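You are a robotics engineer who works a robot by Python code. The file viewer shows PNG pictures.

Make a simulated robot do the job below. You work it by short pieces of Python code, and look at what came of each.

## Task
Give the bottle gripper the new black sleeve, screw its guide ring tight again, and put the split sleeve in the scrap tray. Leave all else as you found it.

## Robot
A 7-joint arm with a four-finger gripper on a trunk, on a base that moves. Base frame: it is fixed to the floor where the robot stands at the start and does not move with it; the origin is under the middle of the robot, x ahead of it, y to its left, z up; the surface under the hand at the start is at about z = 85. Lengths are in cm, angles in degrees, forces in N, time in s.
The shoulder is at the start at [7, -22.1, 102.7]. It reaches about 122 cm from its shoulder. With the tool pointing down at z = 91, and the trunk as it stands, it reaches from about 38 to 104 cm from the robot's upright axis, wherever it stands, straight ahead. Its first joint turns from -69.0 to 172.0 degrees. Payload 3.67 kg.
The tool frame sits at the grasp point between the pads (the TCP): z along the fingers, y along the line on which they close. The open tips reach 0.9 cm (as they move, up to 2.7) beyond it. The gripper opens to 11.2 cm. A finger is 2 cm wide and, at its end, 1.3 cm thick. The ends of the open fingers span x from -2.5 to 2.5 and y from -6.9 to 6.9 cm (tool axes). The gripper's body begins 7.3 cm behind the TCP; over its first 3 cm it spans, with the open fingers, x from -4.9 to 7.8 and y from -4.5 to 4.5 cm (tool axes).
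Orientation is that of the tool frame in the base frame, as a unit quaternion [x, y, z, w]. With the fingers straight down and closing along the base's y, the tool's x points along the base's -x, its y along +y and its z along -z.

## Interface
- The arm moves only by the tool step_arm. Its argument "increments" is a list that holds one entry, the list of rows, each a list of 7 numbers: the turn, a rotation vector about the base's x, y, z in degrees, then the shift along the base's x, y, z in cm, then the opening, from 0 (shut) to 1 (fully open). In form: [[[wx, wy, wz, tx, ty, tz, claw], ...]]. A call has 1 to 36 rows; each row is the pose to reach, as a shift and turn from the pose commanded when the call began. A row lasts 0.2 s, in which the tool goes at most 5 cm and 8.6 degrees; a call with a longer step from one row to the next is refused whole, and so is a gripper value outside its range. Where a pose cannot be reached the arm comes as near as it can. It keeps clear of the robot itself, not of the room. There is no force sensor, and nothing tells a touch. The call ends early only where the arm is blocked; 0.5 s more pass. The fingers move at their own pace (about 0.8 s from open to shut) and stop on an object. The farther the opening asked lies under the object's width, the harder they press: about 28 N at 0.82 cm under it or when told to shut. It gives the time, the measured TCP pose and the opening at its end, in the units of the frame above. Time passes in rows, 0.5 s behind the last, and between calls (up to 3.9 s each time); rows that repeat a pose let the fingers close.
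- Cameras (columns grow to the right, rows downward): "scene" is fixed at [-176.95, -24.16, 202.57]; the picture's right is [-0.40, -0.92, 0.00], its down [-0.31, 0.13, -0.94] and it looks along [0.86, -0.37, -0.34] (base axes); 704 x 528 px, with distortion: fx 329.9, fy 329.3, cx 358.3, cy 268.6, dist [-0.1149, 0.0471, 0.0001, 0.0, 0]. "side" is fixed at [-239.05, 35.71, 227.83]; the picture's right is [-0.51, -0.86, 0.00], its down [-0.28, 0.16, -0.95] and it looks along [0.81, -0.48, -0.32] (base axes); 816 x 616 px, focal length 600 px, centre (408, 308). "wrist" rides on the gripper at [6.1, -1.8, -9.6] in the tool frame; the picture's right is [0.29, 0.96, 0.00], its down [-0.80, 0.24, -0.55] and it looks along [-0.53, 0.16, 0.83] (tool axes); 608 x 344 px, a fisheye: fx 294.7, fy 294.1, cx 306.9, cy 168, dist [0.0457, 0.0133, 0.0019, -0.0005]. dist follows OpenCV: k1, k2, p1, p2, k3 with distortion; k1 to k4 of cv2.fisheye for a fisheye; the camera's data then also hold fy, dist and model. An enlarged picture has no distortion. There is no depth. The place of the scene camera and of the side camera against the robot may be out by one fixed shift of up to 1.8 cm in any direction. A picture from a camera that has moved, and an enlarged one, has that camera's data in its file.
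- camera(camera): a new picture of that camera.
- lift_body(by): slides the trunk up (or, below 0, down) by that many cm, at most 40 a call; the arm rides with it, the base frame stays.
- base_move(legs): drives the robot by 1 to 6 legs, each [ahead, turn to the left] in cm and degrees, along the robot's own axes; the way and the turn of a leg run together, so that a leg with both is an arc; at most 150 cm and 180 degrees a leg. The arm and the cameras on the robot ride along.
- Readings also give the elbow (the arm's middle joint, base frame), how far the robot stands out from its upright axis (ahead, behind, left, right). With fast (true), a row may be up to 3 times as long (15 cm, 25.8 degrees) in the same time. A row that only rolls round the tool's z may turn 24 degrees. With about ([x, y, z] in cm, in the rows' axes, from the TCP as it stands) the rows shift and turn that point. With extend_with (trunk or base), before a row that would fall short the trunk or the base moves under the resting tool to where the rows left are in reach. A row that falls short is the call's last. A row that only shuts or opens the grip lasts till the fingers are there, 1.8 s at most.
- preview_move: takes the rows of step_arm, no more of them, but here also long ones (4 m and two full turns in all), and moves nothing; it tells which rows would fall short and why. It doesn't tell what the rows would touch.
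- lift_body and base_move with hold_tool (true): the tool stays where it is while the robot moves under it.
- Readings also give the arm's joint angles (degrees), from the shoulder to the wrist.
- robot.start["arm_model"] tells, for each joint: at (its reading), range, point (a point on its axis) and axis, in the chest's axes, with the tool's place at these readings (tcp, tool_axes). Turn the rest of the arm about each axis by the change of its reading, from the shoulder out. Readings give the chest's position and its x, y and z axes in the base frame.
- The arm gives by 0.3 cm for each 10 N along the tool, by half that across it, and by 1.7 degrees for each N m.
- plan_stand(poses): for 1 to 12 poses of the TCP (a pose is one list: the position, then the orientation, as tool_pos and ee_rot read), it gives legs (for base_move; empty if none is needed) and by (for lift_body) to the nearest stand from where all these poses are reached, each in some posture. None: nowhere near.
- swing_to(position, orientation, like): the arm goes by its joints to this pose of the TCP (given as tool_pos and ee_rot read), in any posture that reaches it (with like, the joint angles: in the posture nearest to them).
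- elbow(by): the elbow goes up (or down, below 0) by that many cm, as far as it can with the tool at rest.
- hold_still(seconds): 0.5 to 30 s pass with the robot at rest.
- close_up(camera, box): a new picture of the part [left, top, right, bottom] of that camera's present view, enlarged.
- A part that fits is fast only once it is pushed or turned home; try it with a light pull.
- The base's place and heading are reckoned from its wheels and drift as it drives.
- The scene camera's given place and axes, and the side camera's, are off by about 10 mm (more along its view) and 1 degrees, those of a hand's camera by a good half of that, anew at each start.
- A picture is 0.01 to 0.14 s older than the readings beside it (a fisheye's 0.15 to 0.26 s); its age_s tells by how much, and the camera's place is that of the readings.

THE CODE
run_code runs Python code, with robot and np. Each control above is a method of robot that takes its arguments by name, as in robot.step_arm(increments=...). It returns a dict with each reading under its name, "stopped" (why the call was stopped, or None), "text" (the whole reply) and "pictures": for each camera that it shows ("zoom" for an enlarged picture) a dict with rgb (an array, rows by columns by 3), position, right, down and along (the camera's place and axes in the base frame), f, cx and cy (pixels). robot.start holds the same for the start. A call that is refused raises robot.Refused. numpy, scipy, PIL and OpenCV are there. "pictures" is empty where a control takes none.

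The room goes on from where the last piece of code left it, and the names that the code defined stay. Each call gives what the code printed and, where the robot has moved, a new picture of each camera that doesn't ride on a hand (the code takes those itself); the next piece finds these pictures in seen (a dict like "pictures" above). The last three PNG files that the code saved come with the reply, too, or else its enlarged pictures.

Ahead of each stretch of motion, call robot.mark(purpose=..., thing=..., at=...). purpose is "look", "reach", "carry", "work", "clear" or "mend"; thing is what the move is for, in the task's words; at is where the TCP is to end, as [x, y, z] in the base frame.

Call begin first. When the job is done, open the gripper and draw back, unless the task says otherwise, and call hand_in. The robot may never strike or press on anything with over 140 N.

Request:
begin()

```text
The code runs in /workdir/runs/start0.
time: 0.0
tool_pos: [56.96, 14.52, 113.06]
ee_rot: [0.0, 1.0, 0.001, -0.001]
opening: 11.19
joint angles: [166.3, -6.4, 37.7, 100.0, -3.8, -65.3, 39.6]
elbow: [22.18, -14.03, 152.36]
trunk travel left (down, up): [-47.5, 36.5]
robot x, y, heading: [0.15, -0.06, -0.0]
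stands out: [63.5, 28.0, 30.0, 30.0]
chest position: [-0.06, -0.05, 102.75]
chest axes: [[1.0, 0.0, -0.0001], [0.0, 1.0, 0.0001], [0.0001, -0.0001, 1.0]]
at 0 s; pictures: scene, side
```

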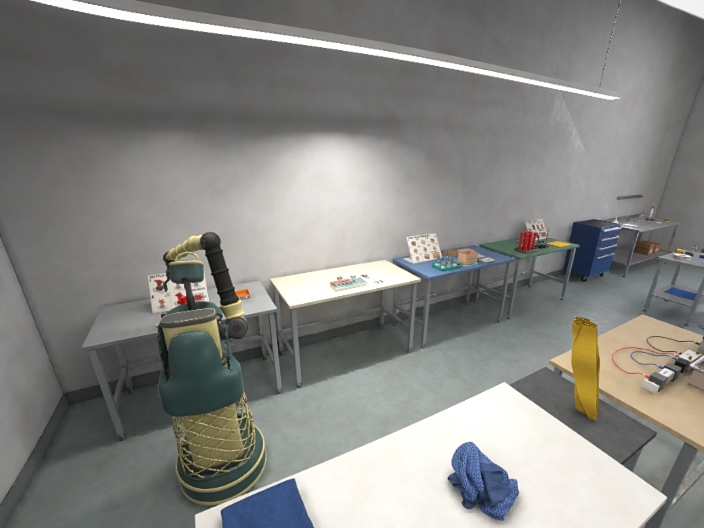

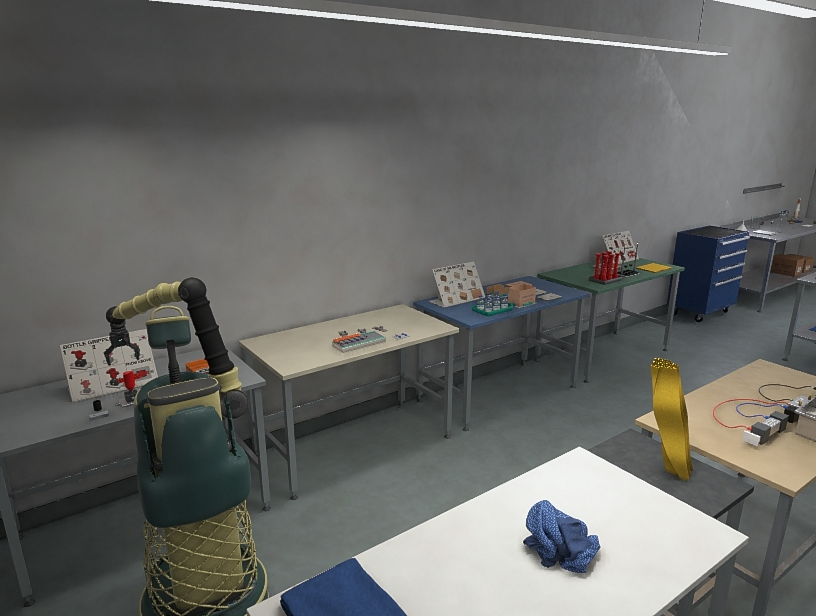

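```python
from PIL import Image
import cv2
print(robot.start.keys())
print(robot.start['arm_model'])
def sv(p,name,s=1):
    im=Image.fromarray(p['rgb'])
    if s!=1: im=im.resize((int(im.width*s),int(im.height*s)),Image.LANCZOS)
    im.save(name)
w=robot.camera(camera='wrist')
print(w['text'])
p=w['pictures']['wrist']; print({k:v for k,v in p.items() if k!='rgb'})
W0=p
sv(p,'w0.png',2)
z=robot.close_up(camera='side',box=[50,315,230,450]); sv(z['pictures']['zoom'],'z1.png'); Zs=z['pictures']['zoom']
print(z['text'])
z=robot.close_up(camera='scene',box=[135,250,255,340]); sv(z['pictures']['zoom'],'z2.png')
```

```text
dict_keys(['stopped', 'text', 'time', 'tool_pos', 'ee_rot', 'opening', 'joint angles', 'elbow', 'trunk travel left (down, up)', 'robot x, y, heading', 'stands out', 'chest position', 'chest axes', 'pictures', 'arm_model'])
{'at': [166.25, -6.41, 37.72, 99.96, -3.76, -65.31, 39.6], 'range': [[-66.0, 170.0], [-23.0, 147.0], [-147.0, 147.0], [2.0, 144.0], [-164.0, 164.0], [-115.0, 115.0], [-172.0, 172.0]], 'point': [[6.99, -13.61, 0.01], [6.99, -22.14, 0.01], [10.67, -20.39, 15.07], [22.01, -14.1, 49.28], [34.09, -4.41, 46.18], [56.93, 14.5, 32.55], [56.93, 14.5, 27.05]], 'axis': [[0.0, -1.0, 0.0001], [0.9714, 0.0, -0.2375], [0.236, 0.1118, 0.9653], [-0.6153, 0.786, 0.0594], [0.6999, 0.5795, -0.4175], [0.6378, -0.7702, 0.0003], [0.0003, -0.0001, -1.0]], 'slides': [False, False, False, False, False, False, False], 'tcp': [56.94, 14.5, 10.4], 'tool_axes': [[-1.0, -0.0006, -0.0003], [-0.0006, 1.0, -0.0001], [0.0003, -0.0001, -1.0]]}
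taken
{'position': array([ 50.89,  12.61, 122.78]), 'right': array([-2.878e-01,  9.577e-01, -4.000e-04]), 'down': array([0.7969, 0.2397, 0.5544]), 'along': array([ 0.5311,  0.1593, -0.8323]), 'f': 294.7, 'cx': 306.9, 'cy': 168.0, 'fy': 294.1, 'dist': array([ 0.0457,  0.0133,  0.0019, -0.0005]), 'model': 'fisheye', 'age_s': 0.253}
4.53 times; it has an f, cx and cy of its own
at 0 s; pictures: w0.png, z1.png, z2.png
```

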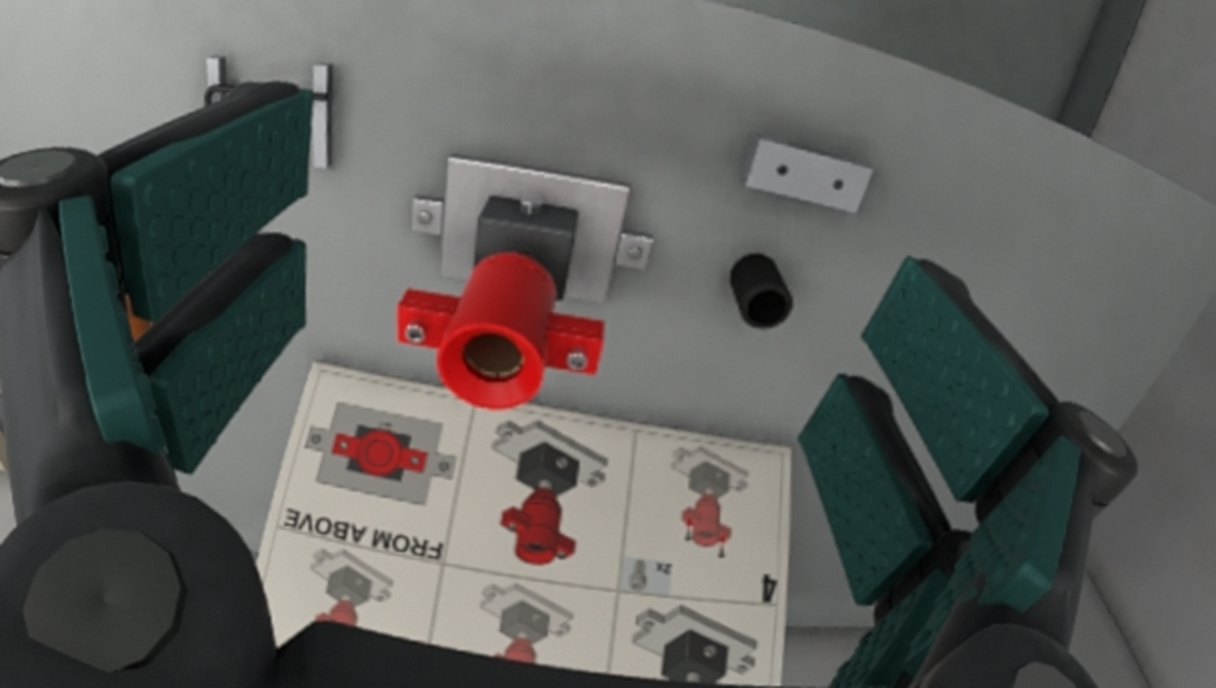

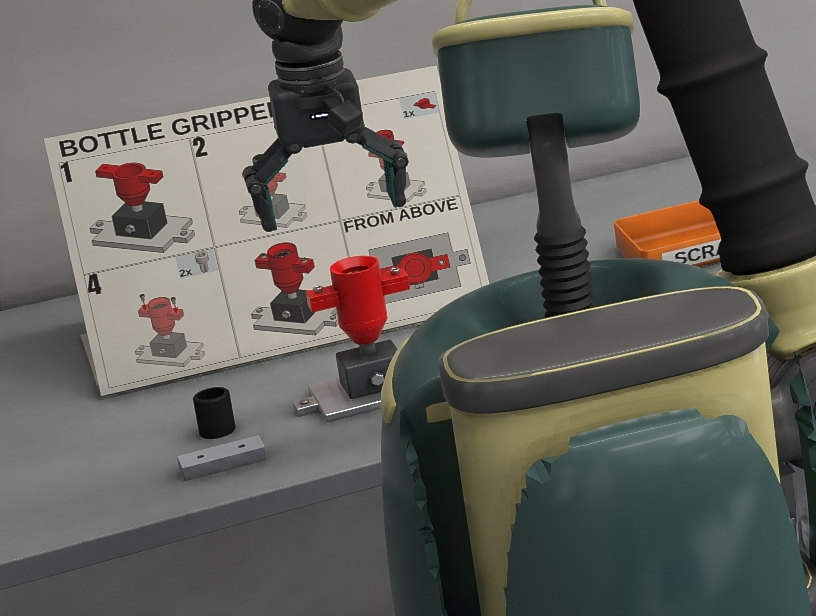

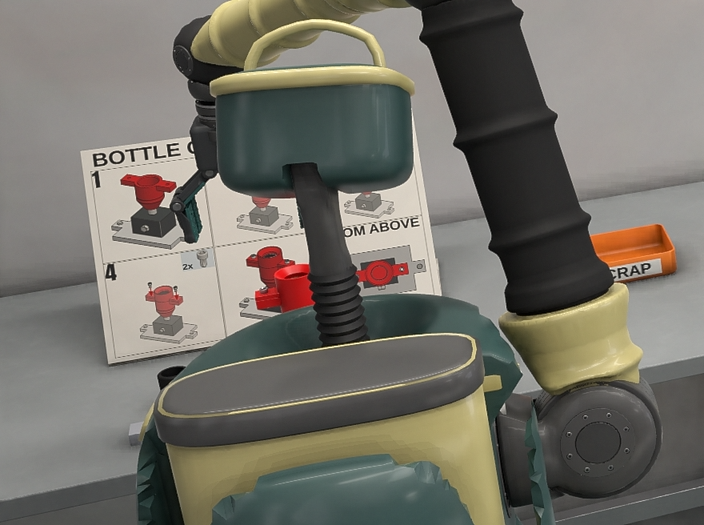

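```python
def cu(cam,box,name,s=1):
    z=robot.close_up(camera=cam,box=box); p=z['pictures']['zoom']; sv(p,name,s); return p
A=cu('wrist',[185,65,340,215],'z1.png'); print({k:v for k,v in A.items() if k!='rgb'}, A['rgb'].shape)
B=cu('wrist',[110,170,410,344],'z2.png')
C=cu('side',[55,325,165,410],'z3.png')
```

```text
{'position': array([ 50.89,  12.61, 122.78]), 'right': array([-2.878e-01,  9.577e-01, -4.000e-04]), 'down': array([0.7969, 0.2397, 0.5544]), 'along': array([ 0.5311,  0.1593, -0.8323]), 'f': 1069.0, 'cx': 482.7, 'cy': 417.8, 'age_s': 0.253} (608, 608, 3)
at 0 s; pictures: z1.png, z2.png, z3.png
```

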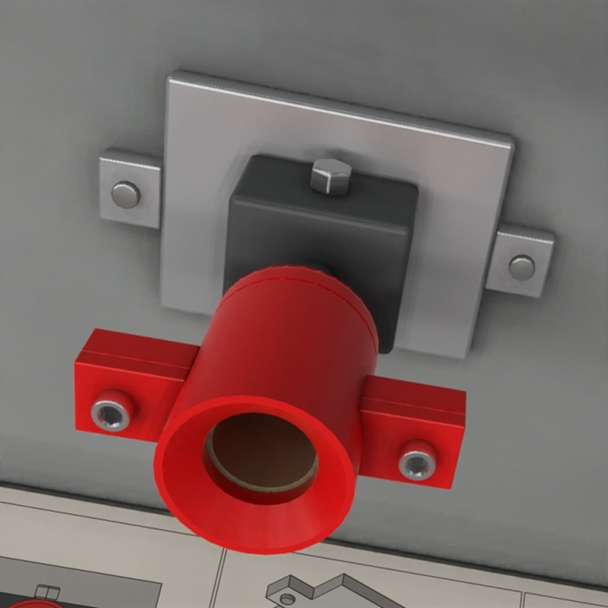

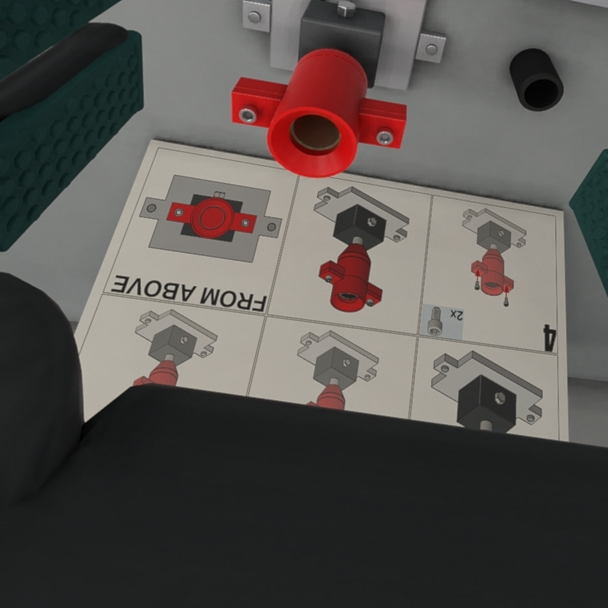

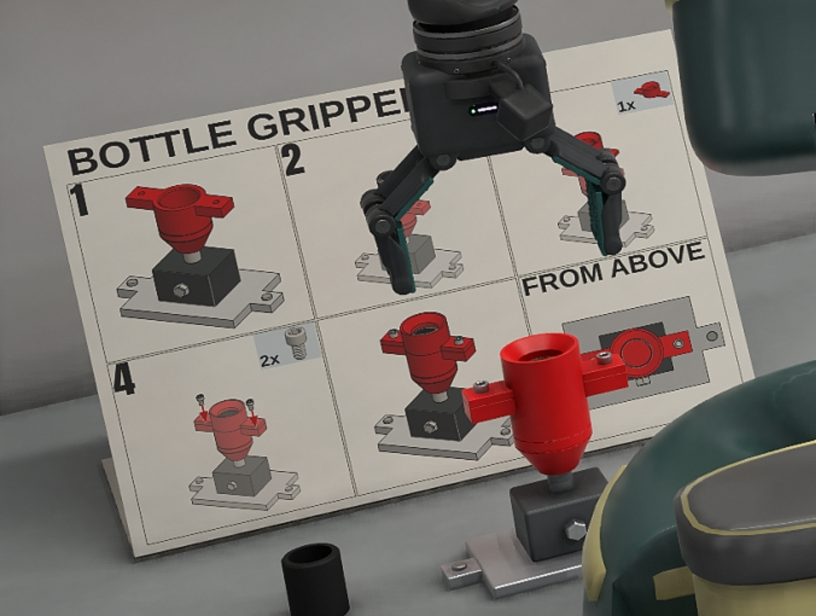

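```python
A2=cu('wrist',[85,10,185,100],'z1.png')
B2=cu('wrist',[345,55,455,175],'z2.png')
C2=cu('scene',[145,268,215,320],'z3.png')
```

```text
at 0 s; pictures: z1.png, z2.png, z3.png
```

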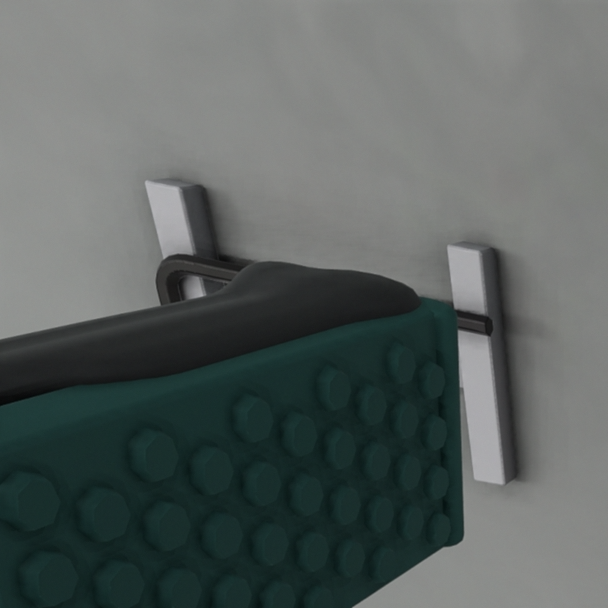

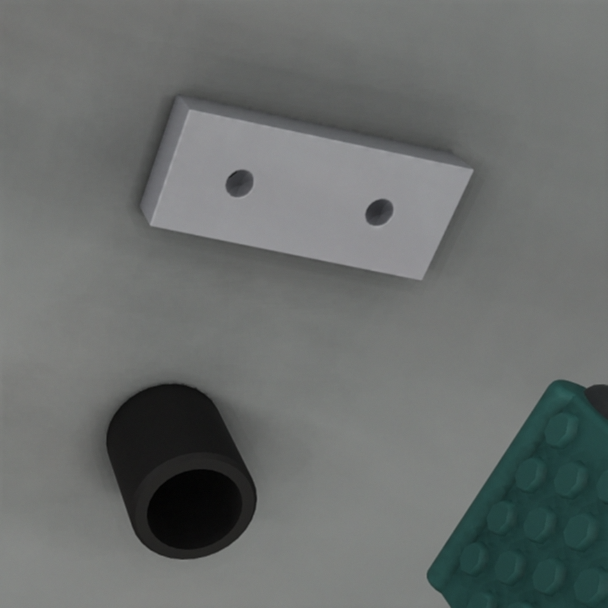

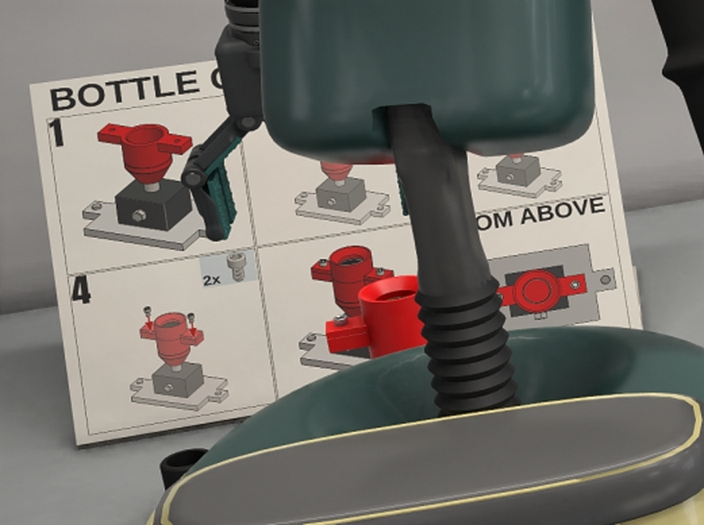

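```python
from scipy.spatial.transform import Rotation as Rot
from scipy.optimize import least_squares
np.set_printoptions(precision=3,suppress=True,linewidth=150)
def ray(p,u,v):
    if p.get('model')=='fisheye':
        K=np.array([[p['f'],0,p['cx']],[0,p['fy'],p['cy']],[0,0,1.]])
        x,y=cv2.fisheye.undistortPoints(np.array([[[u,v]]],float),K,np.array(p['dist'],float))[0,0]
    else:
        x=(u-p['cx'])/p['f']; y=(v-p['cy'])/p.get('fy',p['f'])
    d=np.array(p['right'])*x+np.array(p['down'])*y+np.array(p['along'])
    return np.array(p['position'],float),d/np.linalg.norm(d)
def proj(p,X):
    d=np.array(X,float)-p['position']; x,y,z=d@p['right'],d@p['down'],d@p['along']
    if p.get('model')=='fisheye':
        r=np.hypot(x,y); th=np.arctan2(r,z); k=p['dist']; td=th*(1+k[0]*th**2+k[1]*th**4+k[2]*th**6+k[3]*th**8)
        return np.array([p['cx']+p['f']*td*x/r,p['cy']+p['fy']*td*y/r])
    return np.array([p['cx']+p['f']*x/z,p['cy']+p.get('fy',p['f'])*y/z])
def onz(p,u,v,z):
    o,d=ray(p,u,v); return o+d*(z-o[2])/d[2]
def tri(*rs):
    M=np.zeros((3,3));b=np.zeros(3)
    for o,d in rs:
        P=np.eye(3)-np.outer(d,d); M+=P; b+=P@o
    X=np.linalg.solve(M,b)
    return X,[round(float(np.linalg.norm(np.cross(X-o,d))),3) for o,d in rs]
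print('screwR',tri(ray(A,111,414),ray(C,604,355)))
print('screwL',tri(ray(A,417,464),ray(C,481,385)))
print('ringtop',tri(ray(A,255,474),ray(C,539,348)))
print('boltL',tri(ray(A,522,267),ray(C,461,567)))
print('sleeve top',tri(ray(B2,195,506),ray(C,312,553)))
print('hole1',tri(ray(B2,239,183),ray(Zs,241,446)))
print('hole2',tri(ray(B2,379,212),ray(Zs,200,456)))
for z in (85,86,87):
    print(z,onz(A2,172,268,z),onz(A2,490,324,z))
```

```text
screwR (array([ 67.597,   9.989, 100.113]), [2.077, 2.077])
screwL (array([69.461, 17.935, 97.905]), [1.931, 1.931])
ringtop (array([ 68.558,  13.813, 100.633]), [2.095, 2.095])
boltL (array([68.166, 21.138, 85.323]), [1.914, 1.914])
sleeve top (array([68.209, 30.433, 88.327]), [1.62, 1.62])
hole1 (array([59.175, 28.463, 85.769]), [1.816, 1.816])
hole2 (array([58.824, 32.603, 85.736]), [1.703, 1.703])
85 [ 63.253 -13.351  85.   ] [62.09  -3.973 85.   ]
86 [ 62.926 -12.664  86.   ] [61.794 -3.534 86.   ]
87 [ 62.598 -11.977  87.   ] [61.497 -3.095 87.   ]
at 0 s; pictures: none, as the robot has not moved
```

```python
st=robot.start
def Rq(q): return Rot.from_quat(q).as_matrix()
P0=np.array(st['tool_pos']);R0=Rq(st['ee_rot'])
def tool_ray(p,u,v,P,R):
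    o,d=ray(p,u,v); return R.T@(o-P),R.T@d
print(R0.T@(W0['position']-P0))
# pad corners, pixel (2x picture)
for nm,(u,v),y in [('L1 tip+',(308,90),-5.6),('L1 tip-',(308,195),-5.6),('L2 tip+',(304,242),-5.6),('L2 tip-',(304,325),-5.6),('L1 base+',(130,175),-5.6),('L1 base-',(145,315),-5.6),
                   ('R1 tip+',(915,258),5.6),('R1 tip-',(863,333),5.6),('R2 tip+',(843,376),5.6),('R2 tip-',(799,437),5.6),('R1 base+',(1040,410),5.6),('R1 base-',(957,497),5.6),('R2 base+',(922,535),5.6),('R2 base-',(860,602),5.6)]:
    o,d=tool_ray(W0,u/2-.25,v/2-.25,P0,R0); print(nm,o+d*(y-o[1])/d[1])
for nm,p,(u,v),z in [('plate c1',A,(168,77),86),('plate c2',A,(513,143),86),('plate c3',A,(466,357),86),('plate c4',A,(160,307),86),('h1',B2,(239,183),86.6),('h2',B2,(379,212),86.6),('sleeve bottom',B2,(165,435),85)]:
    print(nm,onz(p,u,v,z))
for u,v in [(700,0),(1000,100),(1200,190)]:
    print('edge',onz(W0,u/2,v/2,85))
for u,v in [(315,362),(790,448)]:
    print('card',onz(W0,u/2,v/2,85))
D=cu('side',[90,385,150,430],'z1.png')
E=cu('side',[110,360,150,400],'z2.png')
F=cu('wrist',[190,125,310,210],'z3.png')
```

```text
[ 6.089 -1.891 -9.712]
L1 tip+ [ 3.83  -5.6   -2.015]
L1 tip- [ 2.129 -5.6   -1.755]
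L2 tip+ [ 1.346 -5.6   -1.836]
L2 tip- [-0.296 -5.6   -1.813]
L1 base+ [ 3.868 -5.6   -5.623]
L1 base- [ 2.416 -5.6   -5.677]
R1 tip+ [3.135 5.6   0.759]
R1 tip- [0.944 5.6   1.052]
R2 tip+ [-0.182  5.6    0.839]
R2 tip- [-2.402  5.6    1.029]
R1 base+ [ 3.09   5.6   -4.137]
R1 base- [ 0.979  5.6   -3.974]
R2 base+ [-0.058  5.6   -3.964]
R2 base- [-2.162  5.6   -4.028]
plate c1 [64.078  5.354 86.   ]
plate c2 [62.891 17.32  86.   ]
plate c3 [71.765 18.175 86.   ]
plate c4 [73.024  6.217 86.   ]
h1 [58.495 26.249 86.6  ]
h2 [58.111 30.333 86.6  ]
sleeve bottom [66.89  28.205 85.   ]
edge [50.212 17.804 85.   ]
edge [48.13 40.03 85.  ]
edge [45.056 65.196 85.   ]
card [84.973 -3.979 85.   ]
card [82.208 38.933 85.   ]
at 0 s; pictures: z1.png, z2.png, z3.png
```

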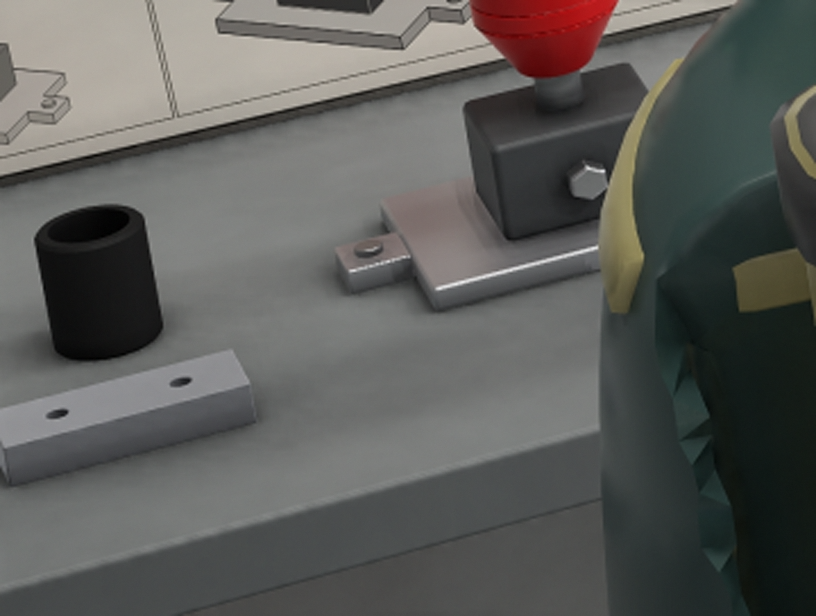

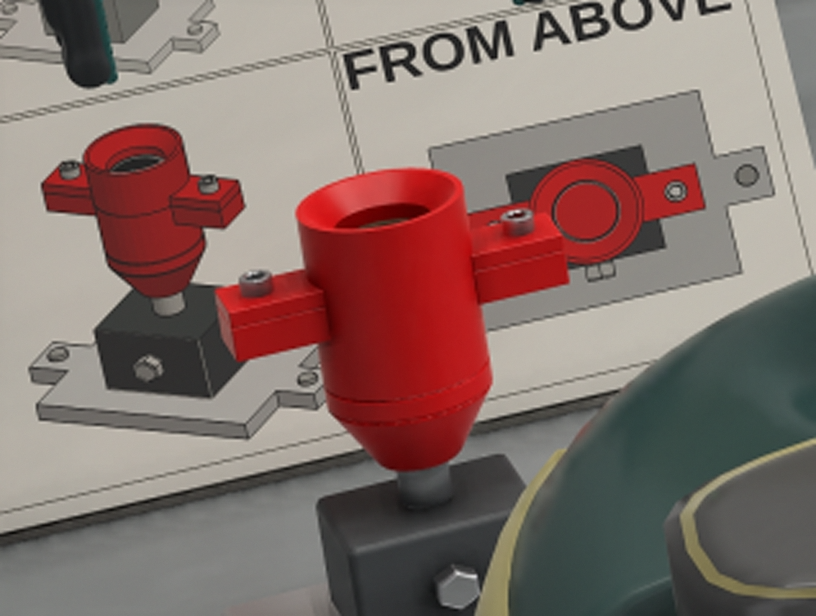

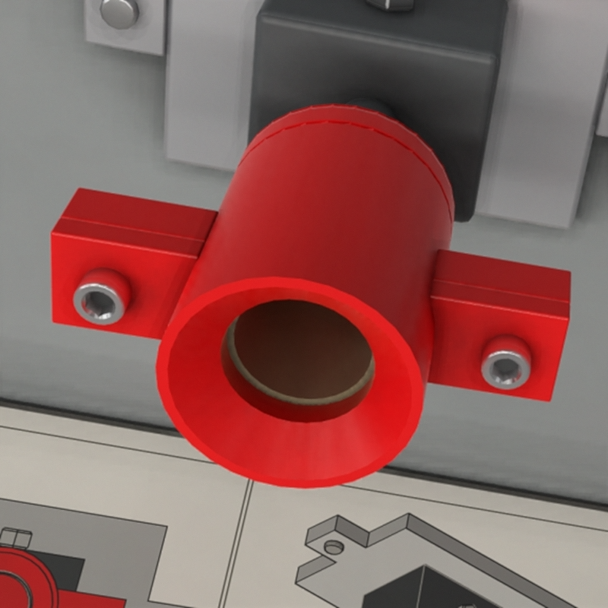

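```python
G1=cu('wrist',[40,30,170,245],'z1.png',1.5)
G2=cu('wrist',[385,115,545,315],'z2.png',1.5)
G3=cu('side',[100,335,146,370],'z3.png')
```

```text
at 0 s; pictures: z1.png, z2.png, z3.png
```

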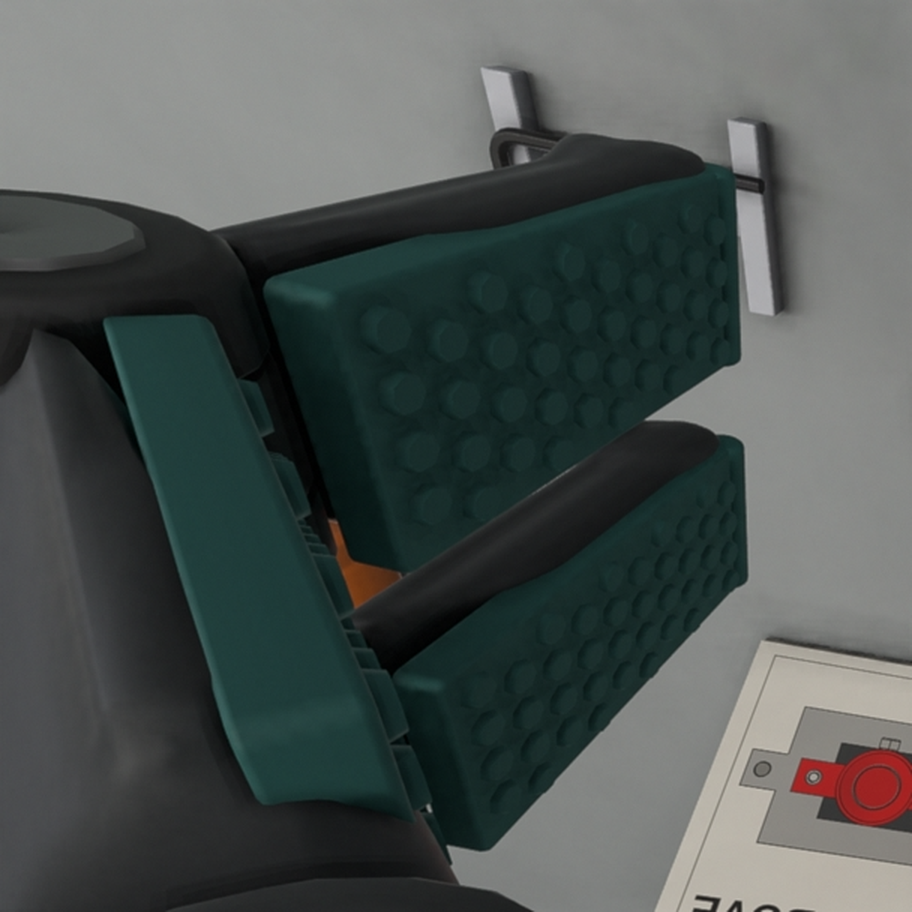

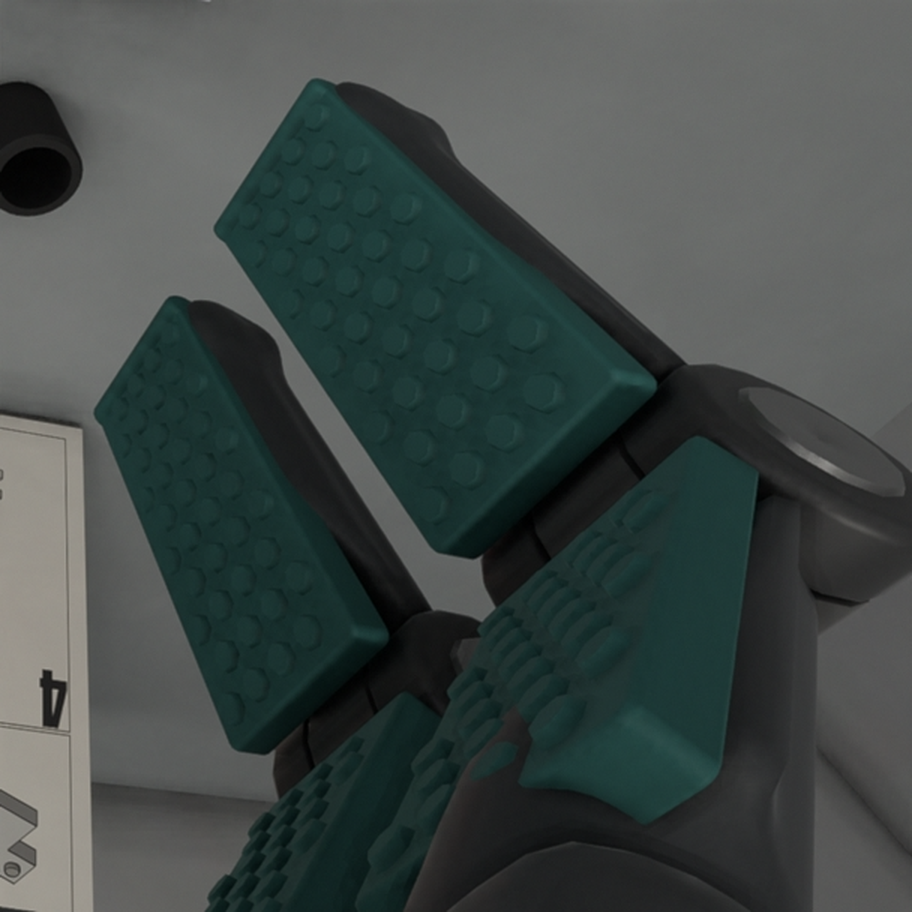

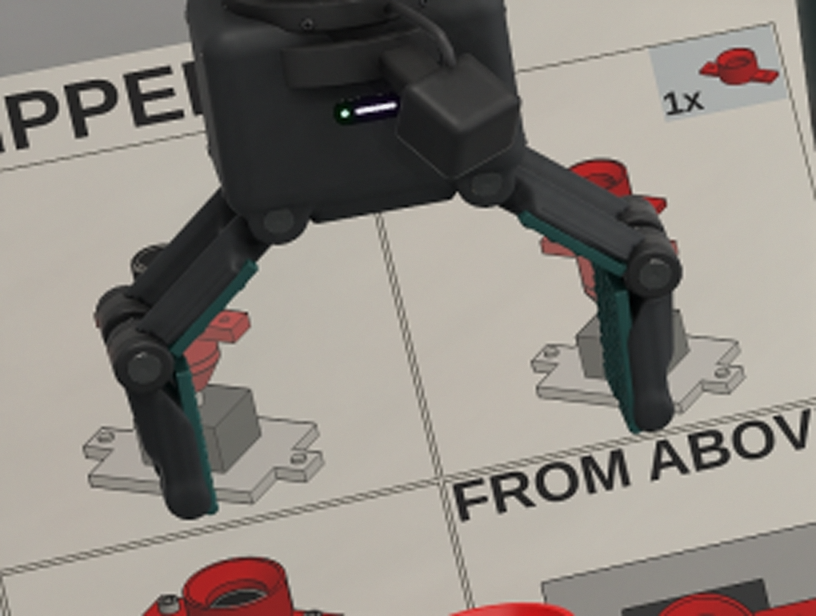

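```python
def nrm(p,u,v):
    if p.get('model')=='fisheye':
        K=np.array([[p['f'],0,p['cx']],[0,p['fy'],p['cy']],[0,0,1.]])
        return cv2.fisheye.undistortPoints(np.array([[[u,v]]],float),K,np.array(p['dist'],float))[0,0]
    return np.array([(u-p['cx'])/p['f'],(v-p['cy'])/p['f']])
Cn=R0.T@np.array([W0['right'],W0['down'],W0['along']]).T   # cam axes in tool
U_,_,V_=np.linalg.svd(Cn);Cn=U_@V_
cn=np.array([6.1,-1.8,-9.6]); print(Cn.T)
for g in (G1,G2,A,A2): print(g['along'],g['f'],g['cx'],g['cy'])
pads=[(G1,-1,1,'o','t',733,172),(G1,-1,1,'i','t',740,362),(G1,-1,1,'o','b',325,292),(G1,-1,1,'i','b',402,570),
(G1,-1,-1,'i','t',742,441),(G1,-1,-1,'o','t',747,582),(G1,-1,-1,'i','b',440,685),(G1,-1,-1,'o','b',487,848),
(G2,1,1,'o','t',312,81),(G2,1,1,'i','t',215,230),(G2,1,1,'o','b',617,380),(G2,1,1,'i','b',440,549),
(G2,1,-1,'i','t',170,298),(G2,1,-1,'o','t',94,412),(G2,1,-1,'i','b',354,636),(G2,1,-1,'o','b',233,748)]
def res(x):
    c=cn+x[:3];Cc=Cn@Rot.from_rotvec(np.radians(x[3:6])).as_matrix();r=[]
    for g,sy,sx,io,tb,u,v in pads:
        X=np.array([sx*(x[6] if io=='o' else x[7]),sy*(5.62 if tb=='t' else x[9]),0.85 if tb=='t' else x[8]])
        d=Cc.T@(X-c); r+=list((d[:2]/d[2]-nrm(g,u/1.5,v/1.5))*300)
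    return r
s=least_squares(res,[0,0,0,0,0,0,2.5,.5,-3.6,5.6]);print(s.x,np.std(s.fun),cn+s.x[:3])
def Rz(a): return Rot.from_euler('z',a,degrees=True).as_matrix()
def Rx(a): return Rot.from_euler('x',a,degrees=True).as_matrix()
def Ry(a): return Rot.from_euler('y',a,degrees=True).as_matrix()
RD=np.diag([-1.,1,-1])
def TR(yaw,tilt=0): return Rz(yaw)@RD@Ry(tilt)   # tilt>0: fingers swing to the camera side
print(TR(-90,55))
cmdP=np.array([56.93,14.5,113.1]);cmdR=RD.copy()
def prev(poses,op=0.3):
    rows=[list(np.degrees(Rot.from_matrix(R@cmdR.T).as_rotvec()))+list(np.array(P)-cmdP)+[op] for P,R in poses]
    r=robot.preview_move(increments=[[[float(a) for a in q] for q in rows]]);print(r['text']);return r
r=prev([([59,0,108],TR(-45,10)),([62,-12,98],TR(-84,35)),([62,-8,88],TR(-84,55))])
```

```text
[[ 0.288  0.958  0.003]
 [-0.796  0.241 -0.556]
 [-0.533  0.158  0.831]]
[ 0.531  0.159 -0.832] 598.2 836.8 398.3
[ 0.531  0.159 -0.832] 678.4 -157.3 151.7
[ 0.531  0.159 -0.832] 1069.0 482.7 417.8
[ 0.531  0.159 -0.832] 1099.3 1094.0 830.1
[-0.687  0.725  0.882 -0.672 -0.44   0.18   2.483  0.538 -3.536  5.814] 0.6819486780008025 [ 5.413 -1.075 -8.718]
[[-0.     1.    -0.   ]
 [ 0.574  0.     0.819]
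 [ 0.819  0.    -0.574]]
every row is in reach
at 0 s; pictures: scene, side
```

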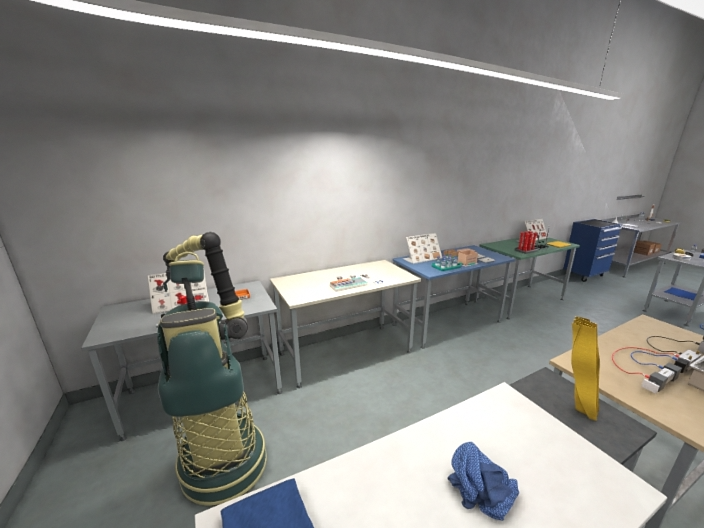

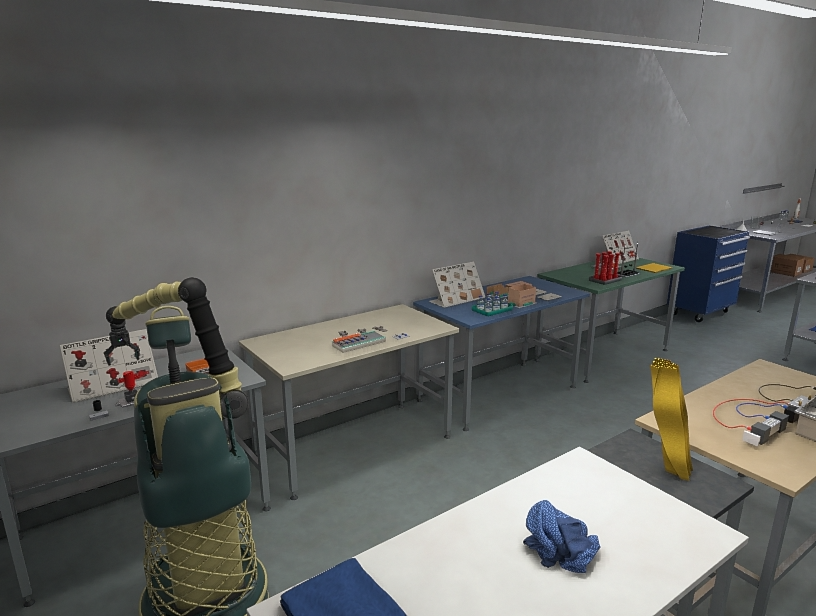

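```python
HE=s.x[:6].copy()
from scipy.spatial.transform import Slerp
cmdO=1.0; last=robot.start; LOG=[]
def rv(R): return np.degrees(Rot.from_matrix(R).as_rotvec())
def send(poses,ops,fast=False,show=True):
    "poses: list of absolute (P,R); sent as rows"
    global cmdP,cmdR,cmdO,last
    rows=[[float(a) for a in list(rv(R@cmdR.T))+list(np.array(P)-cmdP)+[o]] for (P,R),o in zip(poses,ops)]
    kw={'fast':True} if fast else {}
    r=robot.step_arm(increments=[rows],**kw); last=r
    cmdP,cmdR,cmdO=np.array(poses[-1][0],float),poses[-1][1].copy(),ops[-1]
    eP=np.array(r['tool_pos'])-cmdP; eR=rv(Rq(r['ee_rot'])@cmdR.T)
    LOG.append((cmdP.copy(),cmdR.copy(),cmdO,{k:v for k,v in r.items() if k not in('pictures','text')}))
    if show or r['stopped']: print('t',r['time'],'n',len(rows),'P',r['tool_pos'],'eP',eP,'eR',eR.round(2),'op',r['opening'],'q',r['joint angles'],'stop',r['stopped'])
    if r['stopped']: print(r['text'])
    return r
def path(wps,v=3.5,w=7.5,smooth=True,start=None):
    P=[np.array(start[0] if start else cmdP,float)]+[np.array(a[0],float) for a in wps];Rr=[start[1] if start else cmdR]+[a[1] for a in wps]
    vs=[a[2] if len(a)>2 else v for a in wps]
    T=[0]
    for i in range(len(wps)): T.append(T[-1]+max(np.linalg.norm(P[i+1]-P[i])/vs[i],np.linalg.norm(rv(Rr[i+1]@Rr[i].T))/w,1e-3))
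    L=T[-1]; a=min(1.0,L) if smooth else 0   # ease in and out over 'a' rows
    n=int(np.ceil(L+a)); ts=np.arange(1,n+1)/n*(L+a)
    if a>0: sv_=np.where(ts<a,ts**2/(2*a),np.where(ts>L,L-(L+a-ts)**2/(2*a),ts-a/2))
    else: sv_=ts
    sv_=np.clip(sv_,0,L); sl=Slerp(T,Rot.from_matrix(np.array(Rr))); P=np.array(P)
    return [(np.array([np.interp(t,T,P[:,k]) for k in range(3)]),sl(t).as_matrix()) for t in sv_]
def go(wps,op=None,v=3.5,w=7.5,fast=False,opfrom=0):
    ps=path(wps,v,w); op=cmdO if op is None else op
    ops=[cmdO if i<opfrom else op for i in range(len(ps))]; ops[-1]=op
    for i in range(0,len(ps),36): 
        r=send(ps[i:i+36],ops[i:i+36],fast)
        if r['stopped']: break
    return r
def grip(op,n=1): return send([(cmdP,cmdR)]*n,[op]*n)
VIEWS={}
def view(name,box=None,file=None,s=1):
    p=(robot.camera(camera='wrist')['pictures']['wrist'] if box is None else robot.close_up(camera='wrist',box=[int(round(b)) for b in box])['pictures']['zoom'])
    p=dict(p); p['cP']=cmdP.copy();p['cR']=cmdR.copy();p['mP']=np.array(last['tool_pos']);p['mR']=Rq(last['ee_rot']); VIEWS[name]=p
    if file: sv(p,file,s)
    return p
for nm,p in dict(W0=W0,A=A,B=B,A2=A2,B2=B2,F=F).items():
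    p=dict(p);p['cP']=cmdP.copy();p['cR']=cmdR.copy();p['mP']=P0.copy();p['mR']=R0.copy();VIEWS[nm]=p
def cam(p,he=None,src='m',dP=0,dR=np.eye(3)):
    he=HE if he is None else he
    P,R=p[src+'P']+dP,dR@p[src+'R']; q=dict(p); Cc=R@Cn@Rot.from_rotvec(np.radians(he[3:6])).as_matrix()
    q['position']=P+R@(cn+he[:3]);q['right'],q['down'],q['along']=Cc.T
    return q
robot.mark(purpose='reach',thing='hex key',at=[60,-1,108])
r=go([([60,-1,108],TR(-45,12))],op=0.6)
p=view('W1',None,'w.png',2)
```

```text
t 2.2 n 8 P [60.19, -1.03, 107.96] eP [ 0.19 -0.03 -0.04] eR [ 0.17 -0.13 -0.21] op 6.65 q [163.4, 3.6, 23.9, 107.9, 1.5, -62.5, 66.9] stop None
at 2 s; pictures: scene, side, w.png
```

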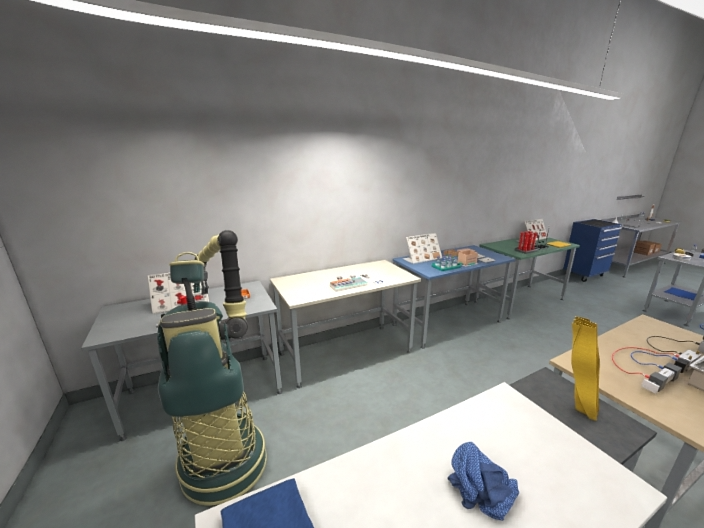

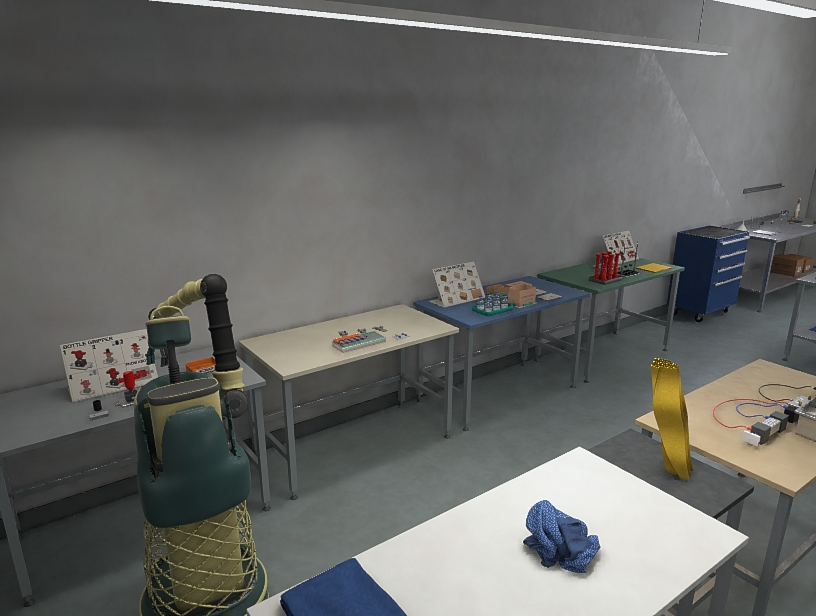

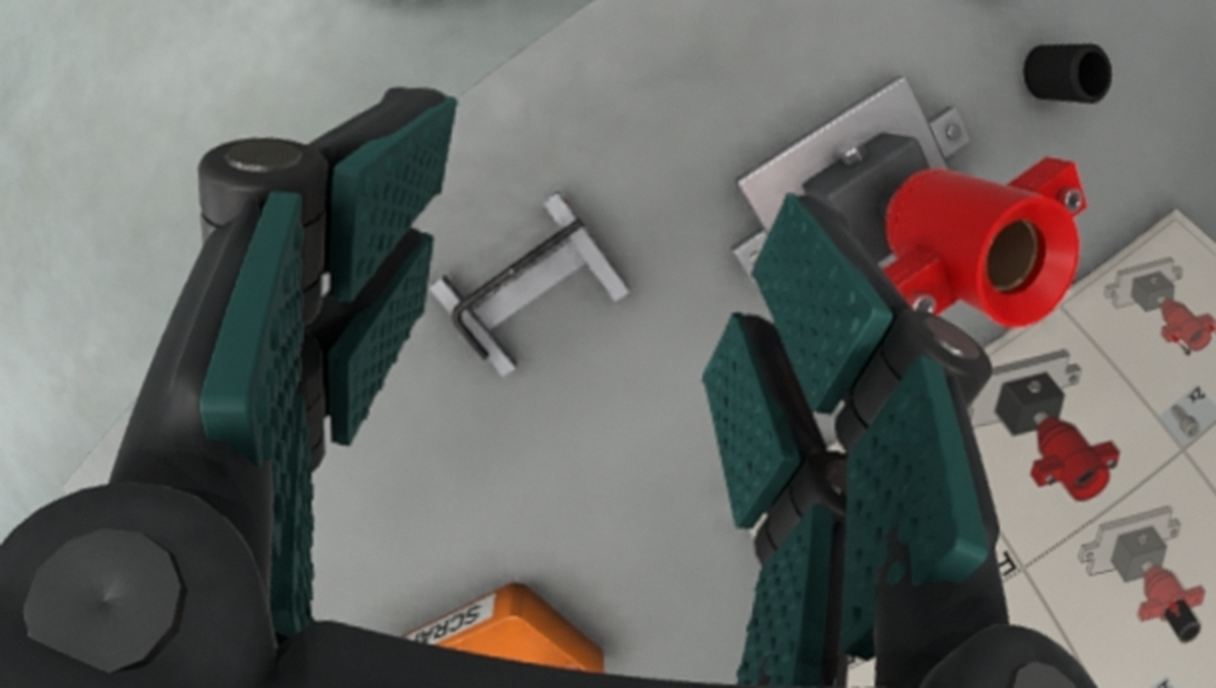

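```python
view('K1',[210,88,320,198],'z1.png',1.5)
view('G1',[425,60,565,180],'z2.png',1.5)
view('G1b',[360,10,570,150],'z3.png',1.5)
```

```text
at 2 s; pictures: z1.png, z2.png, z3.png
```

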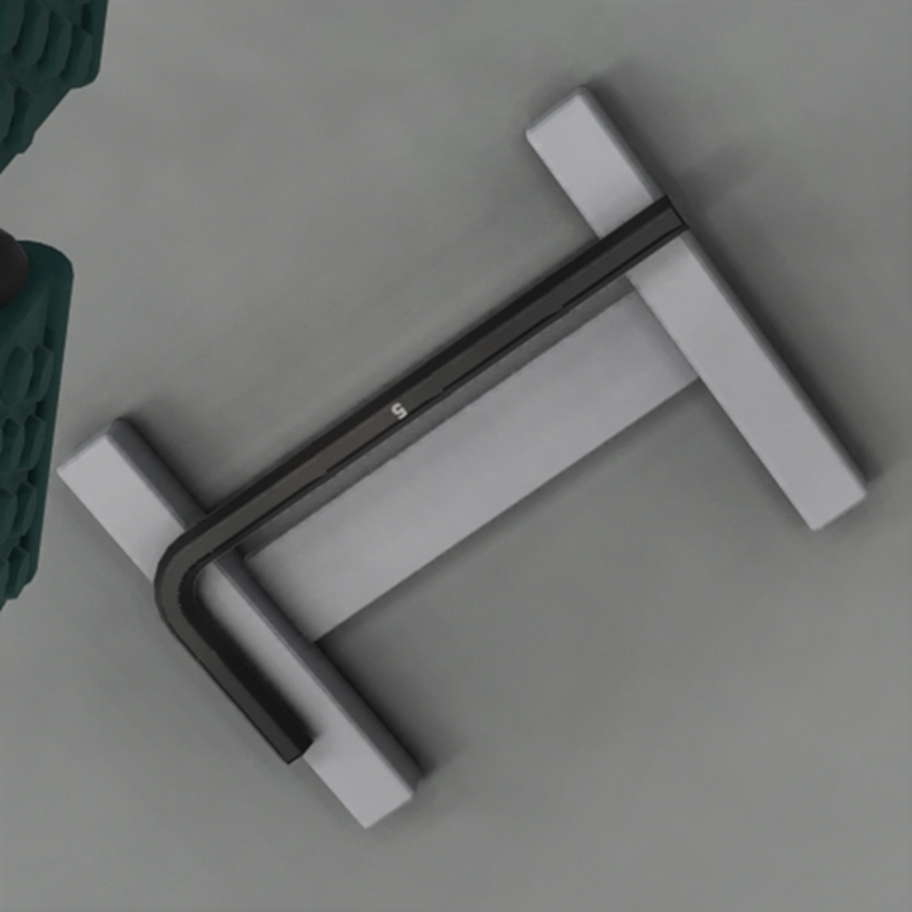

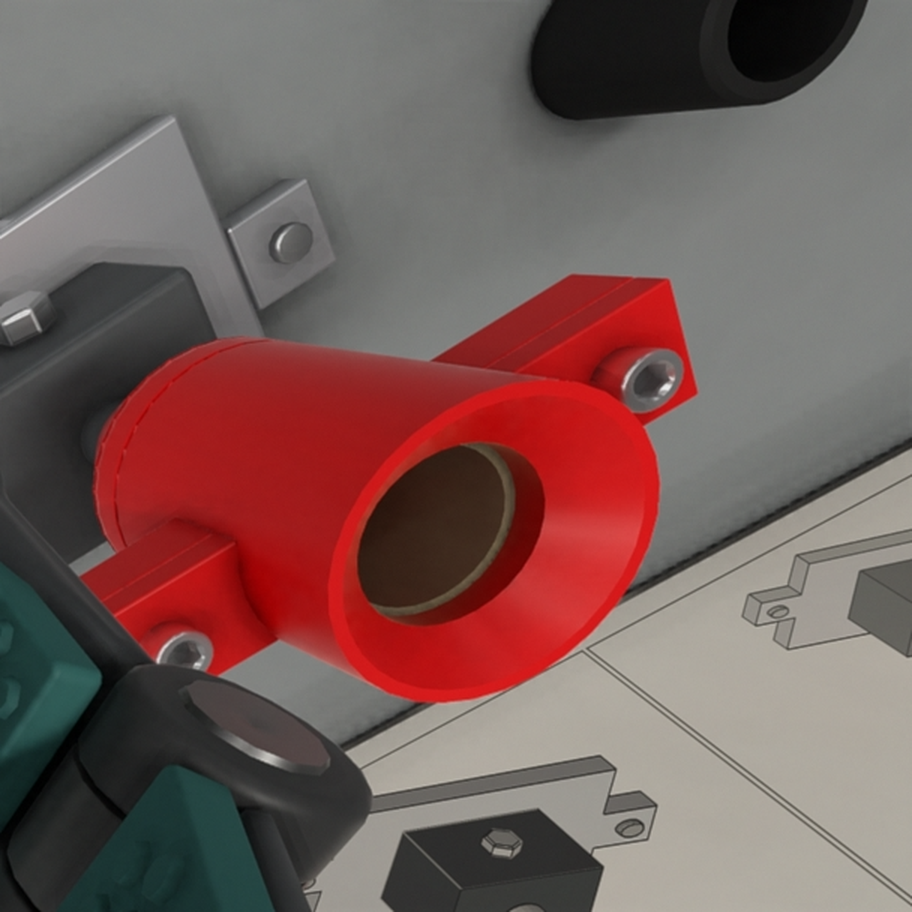

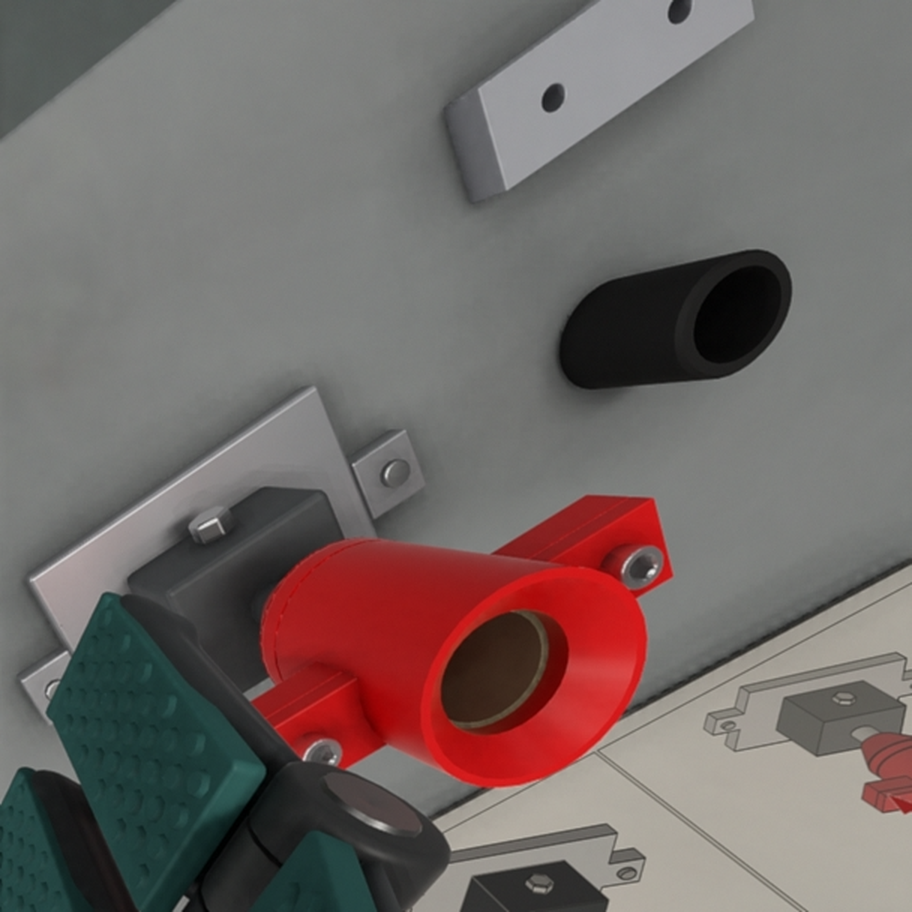

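```python
C3=cu('side',[58,325,162,405],'z1.png',1.4)
C4=cu('side',[150,335,260,410],'z2.png')
```

```text
at 2 s; pictures: z1.png, z2.png
```

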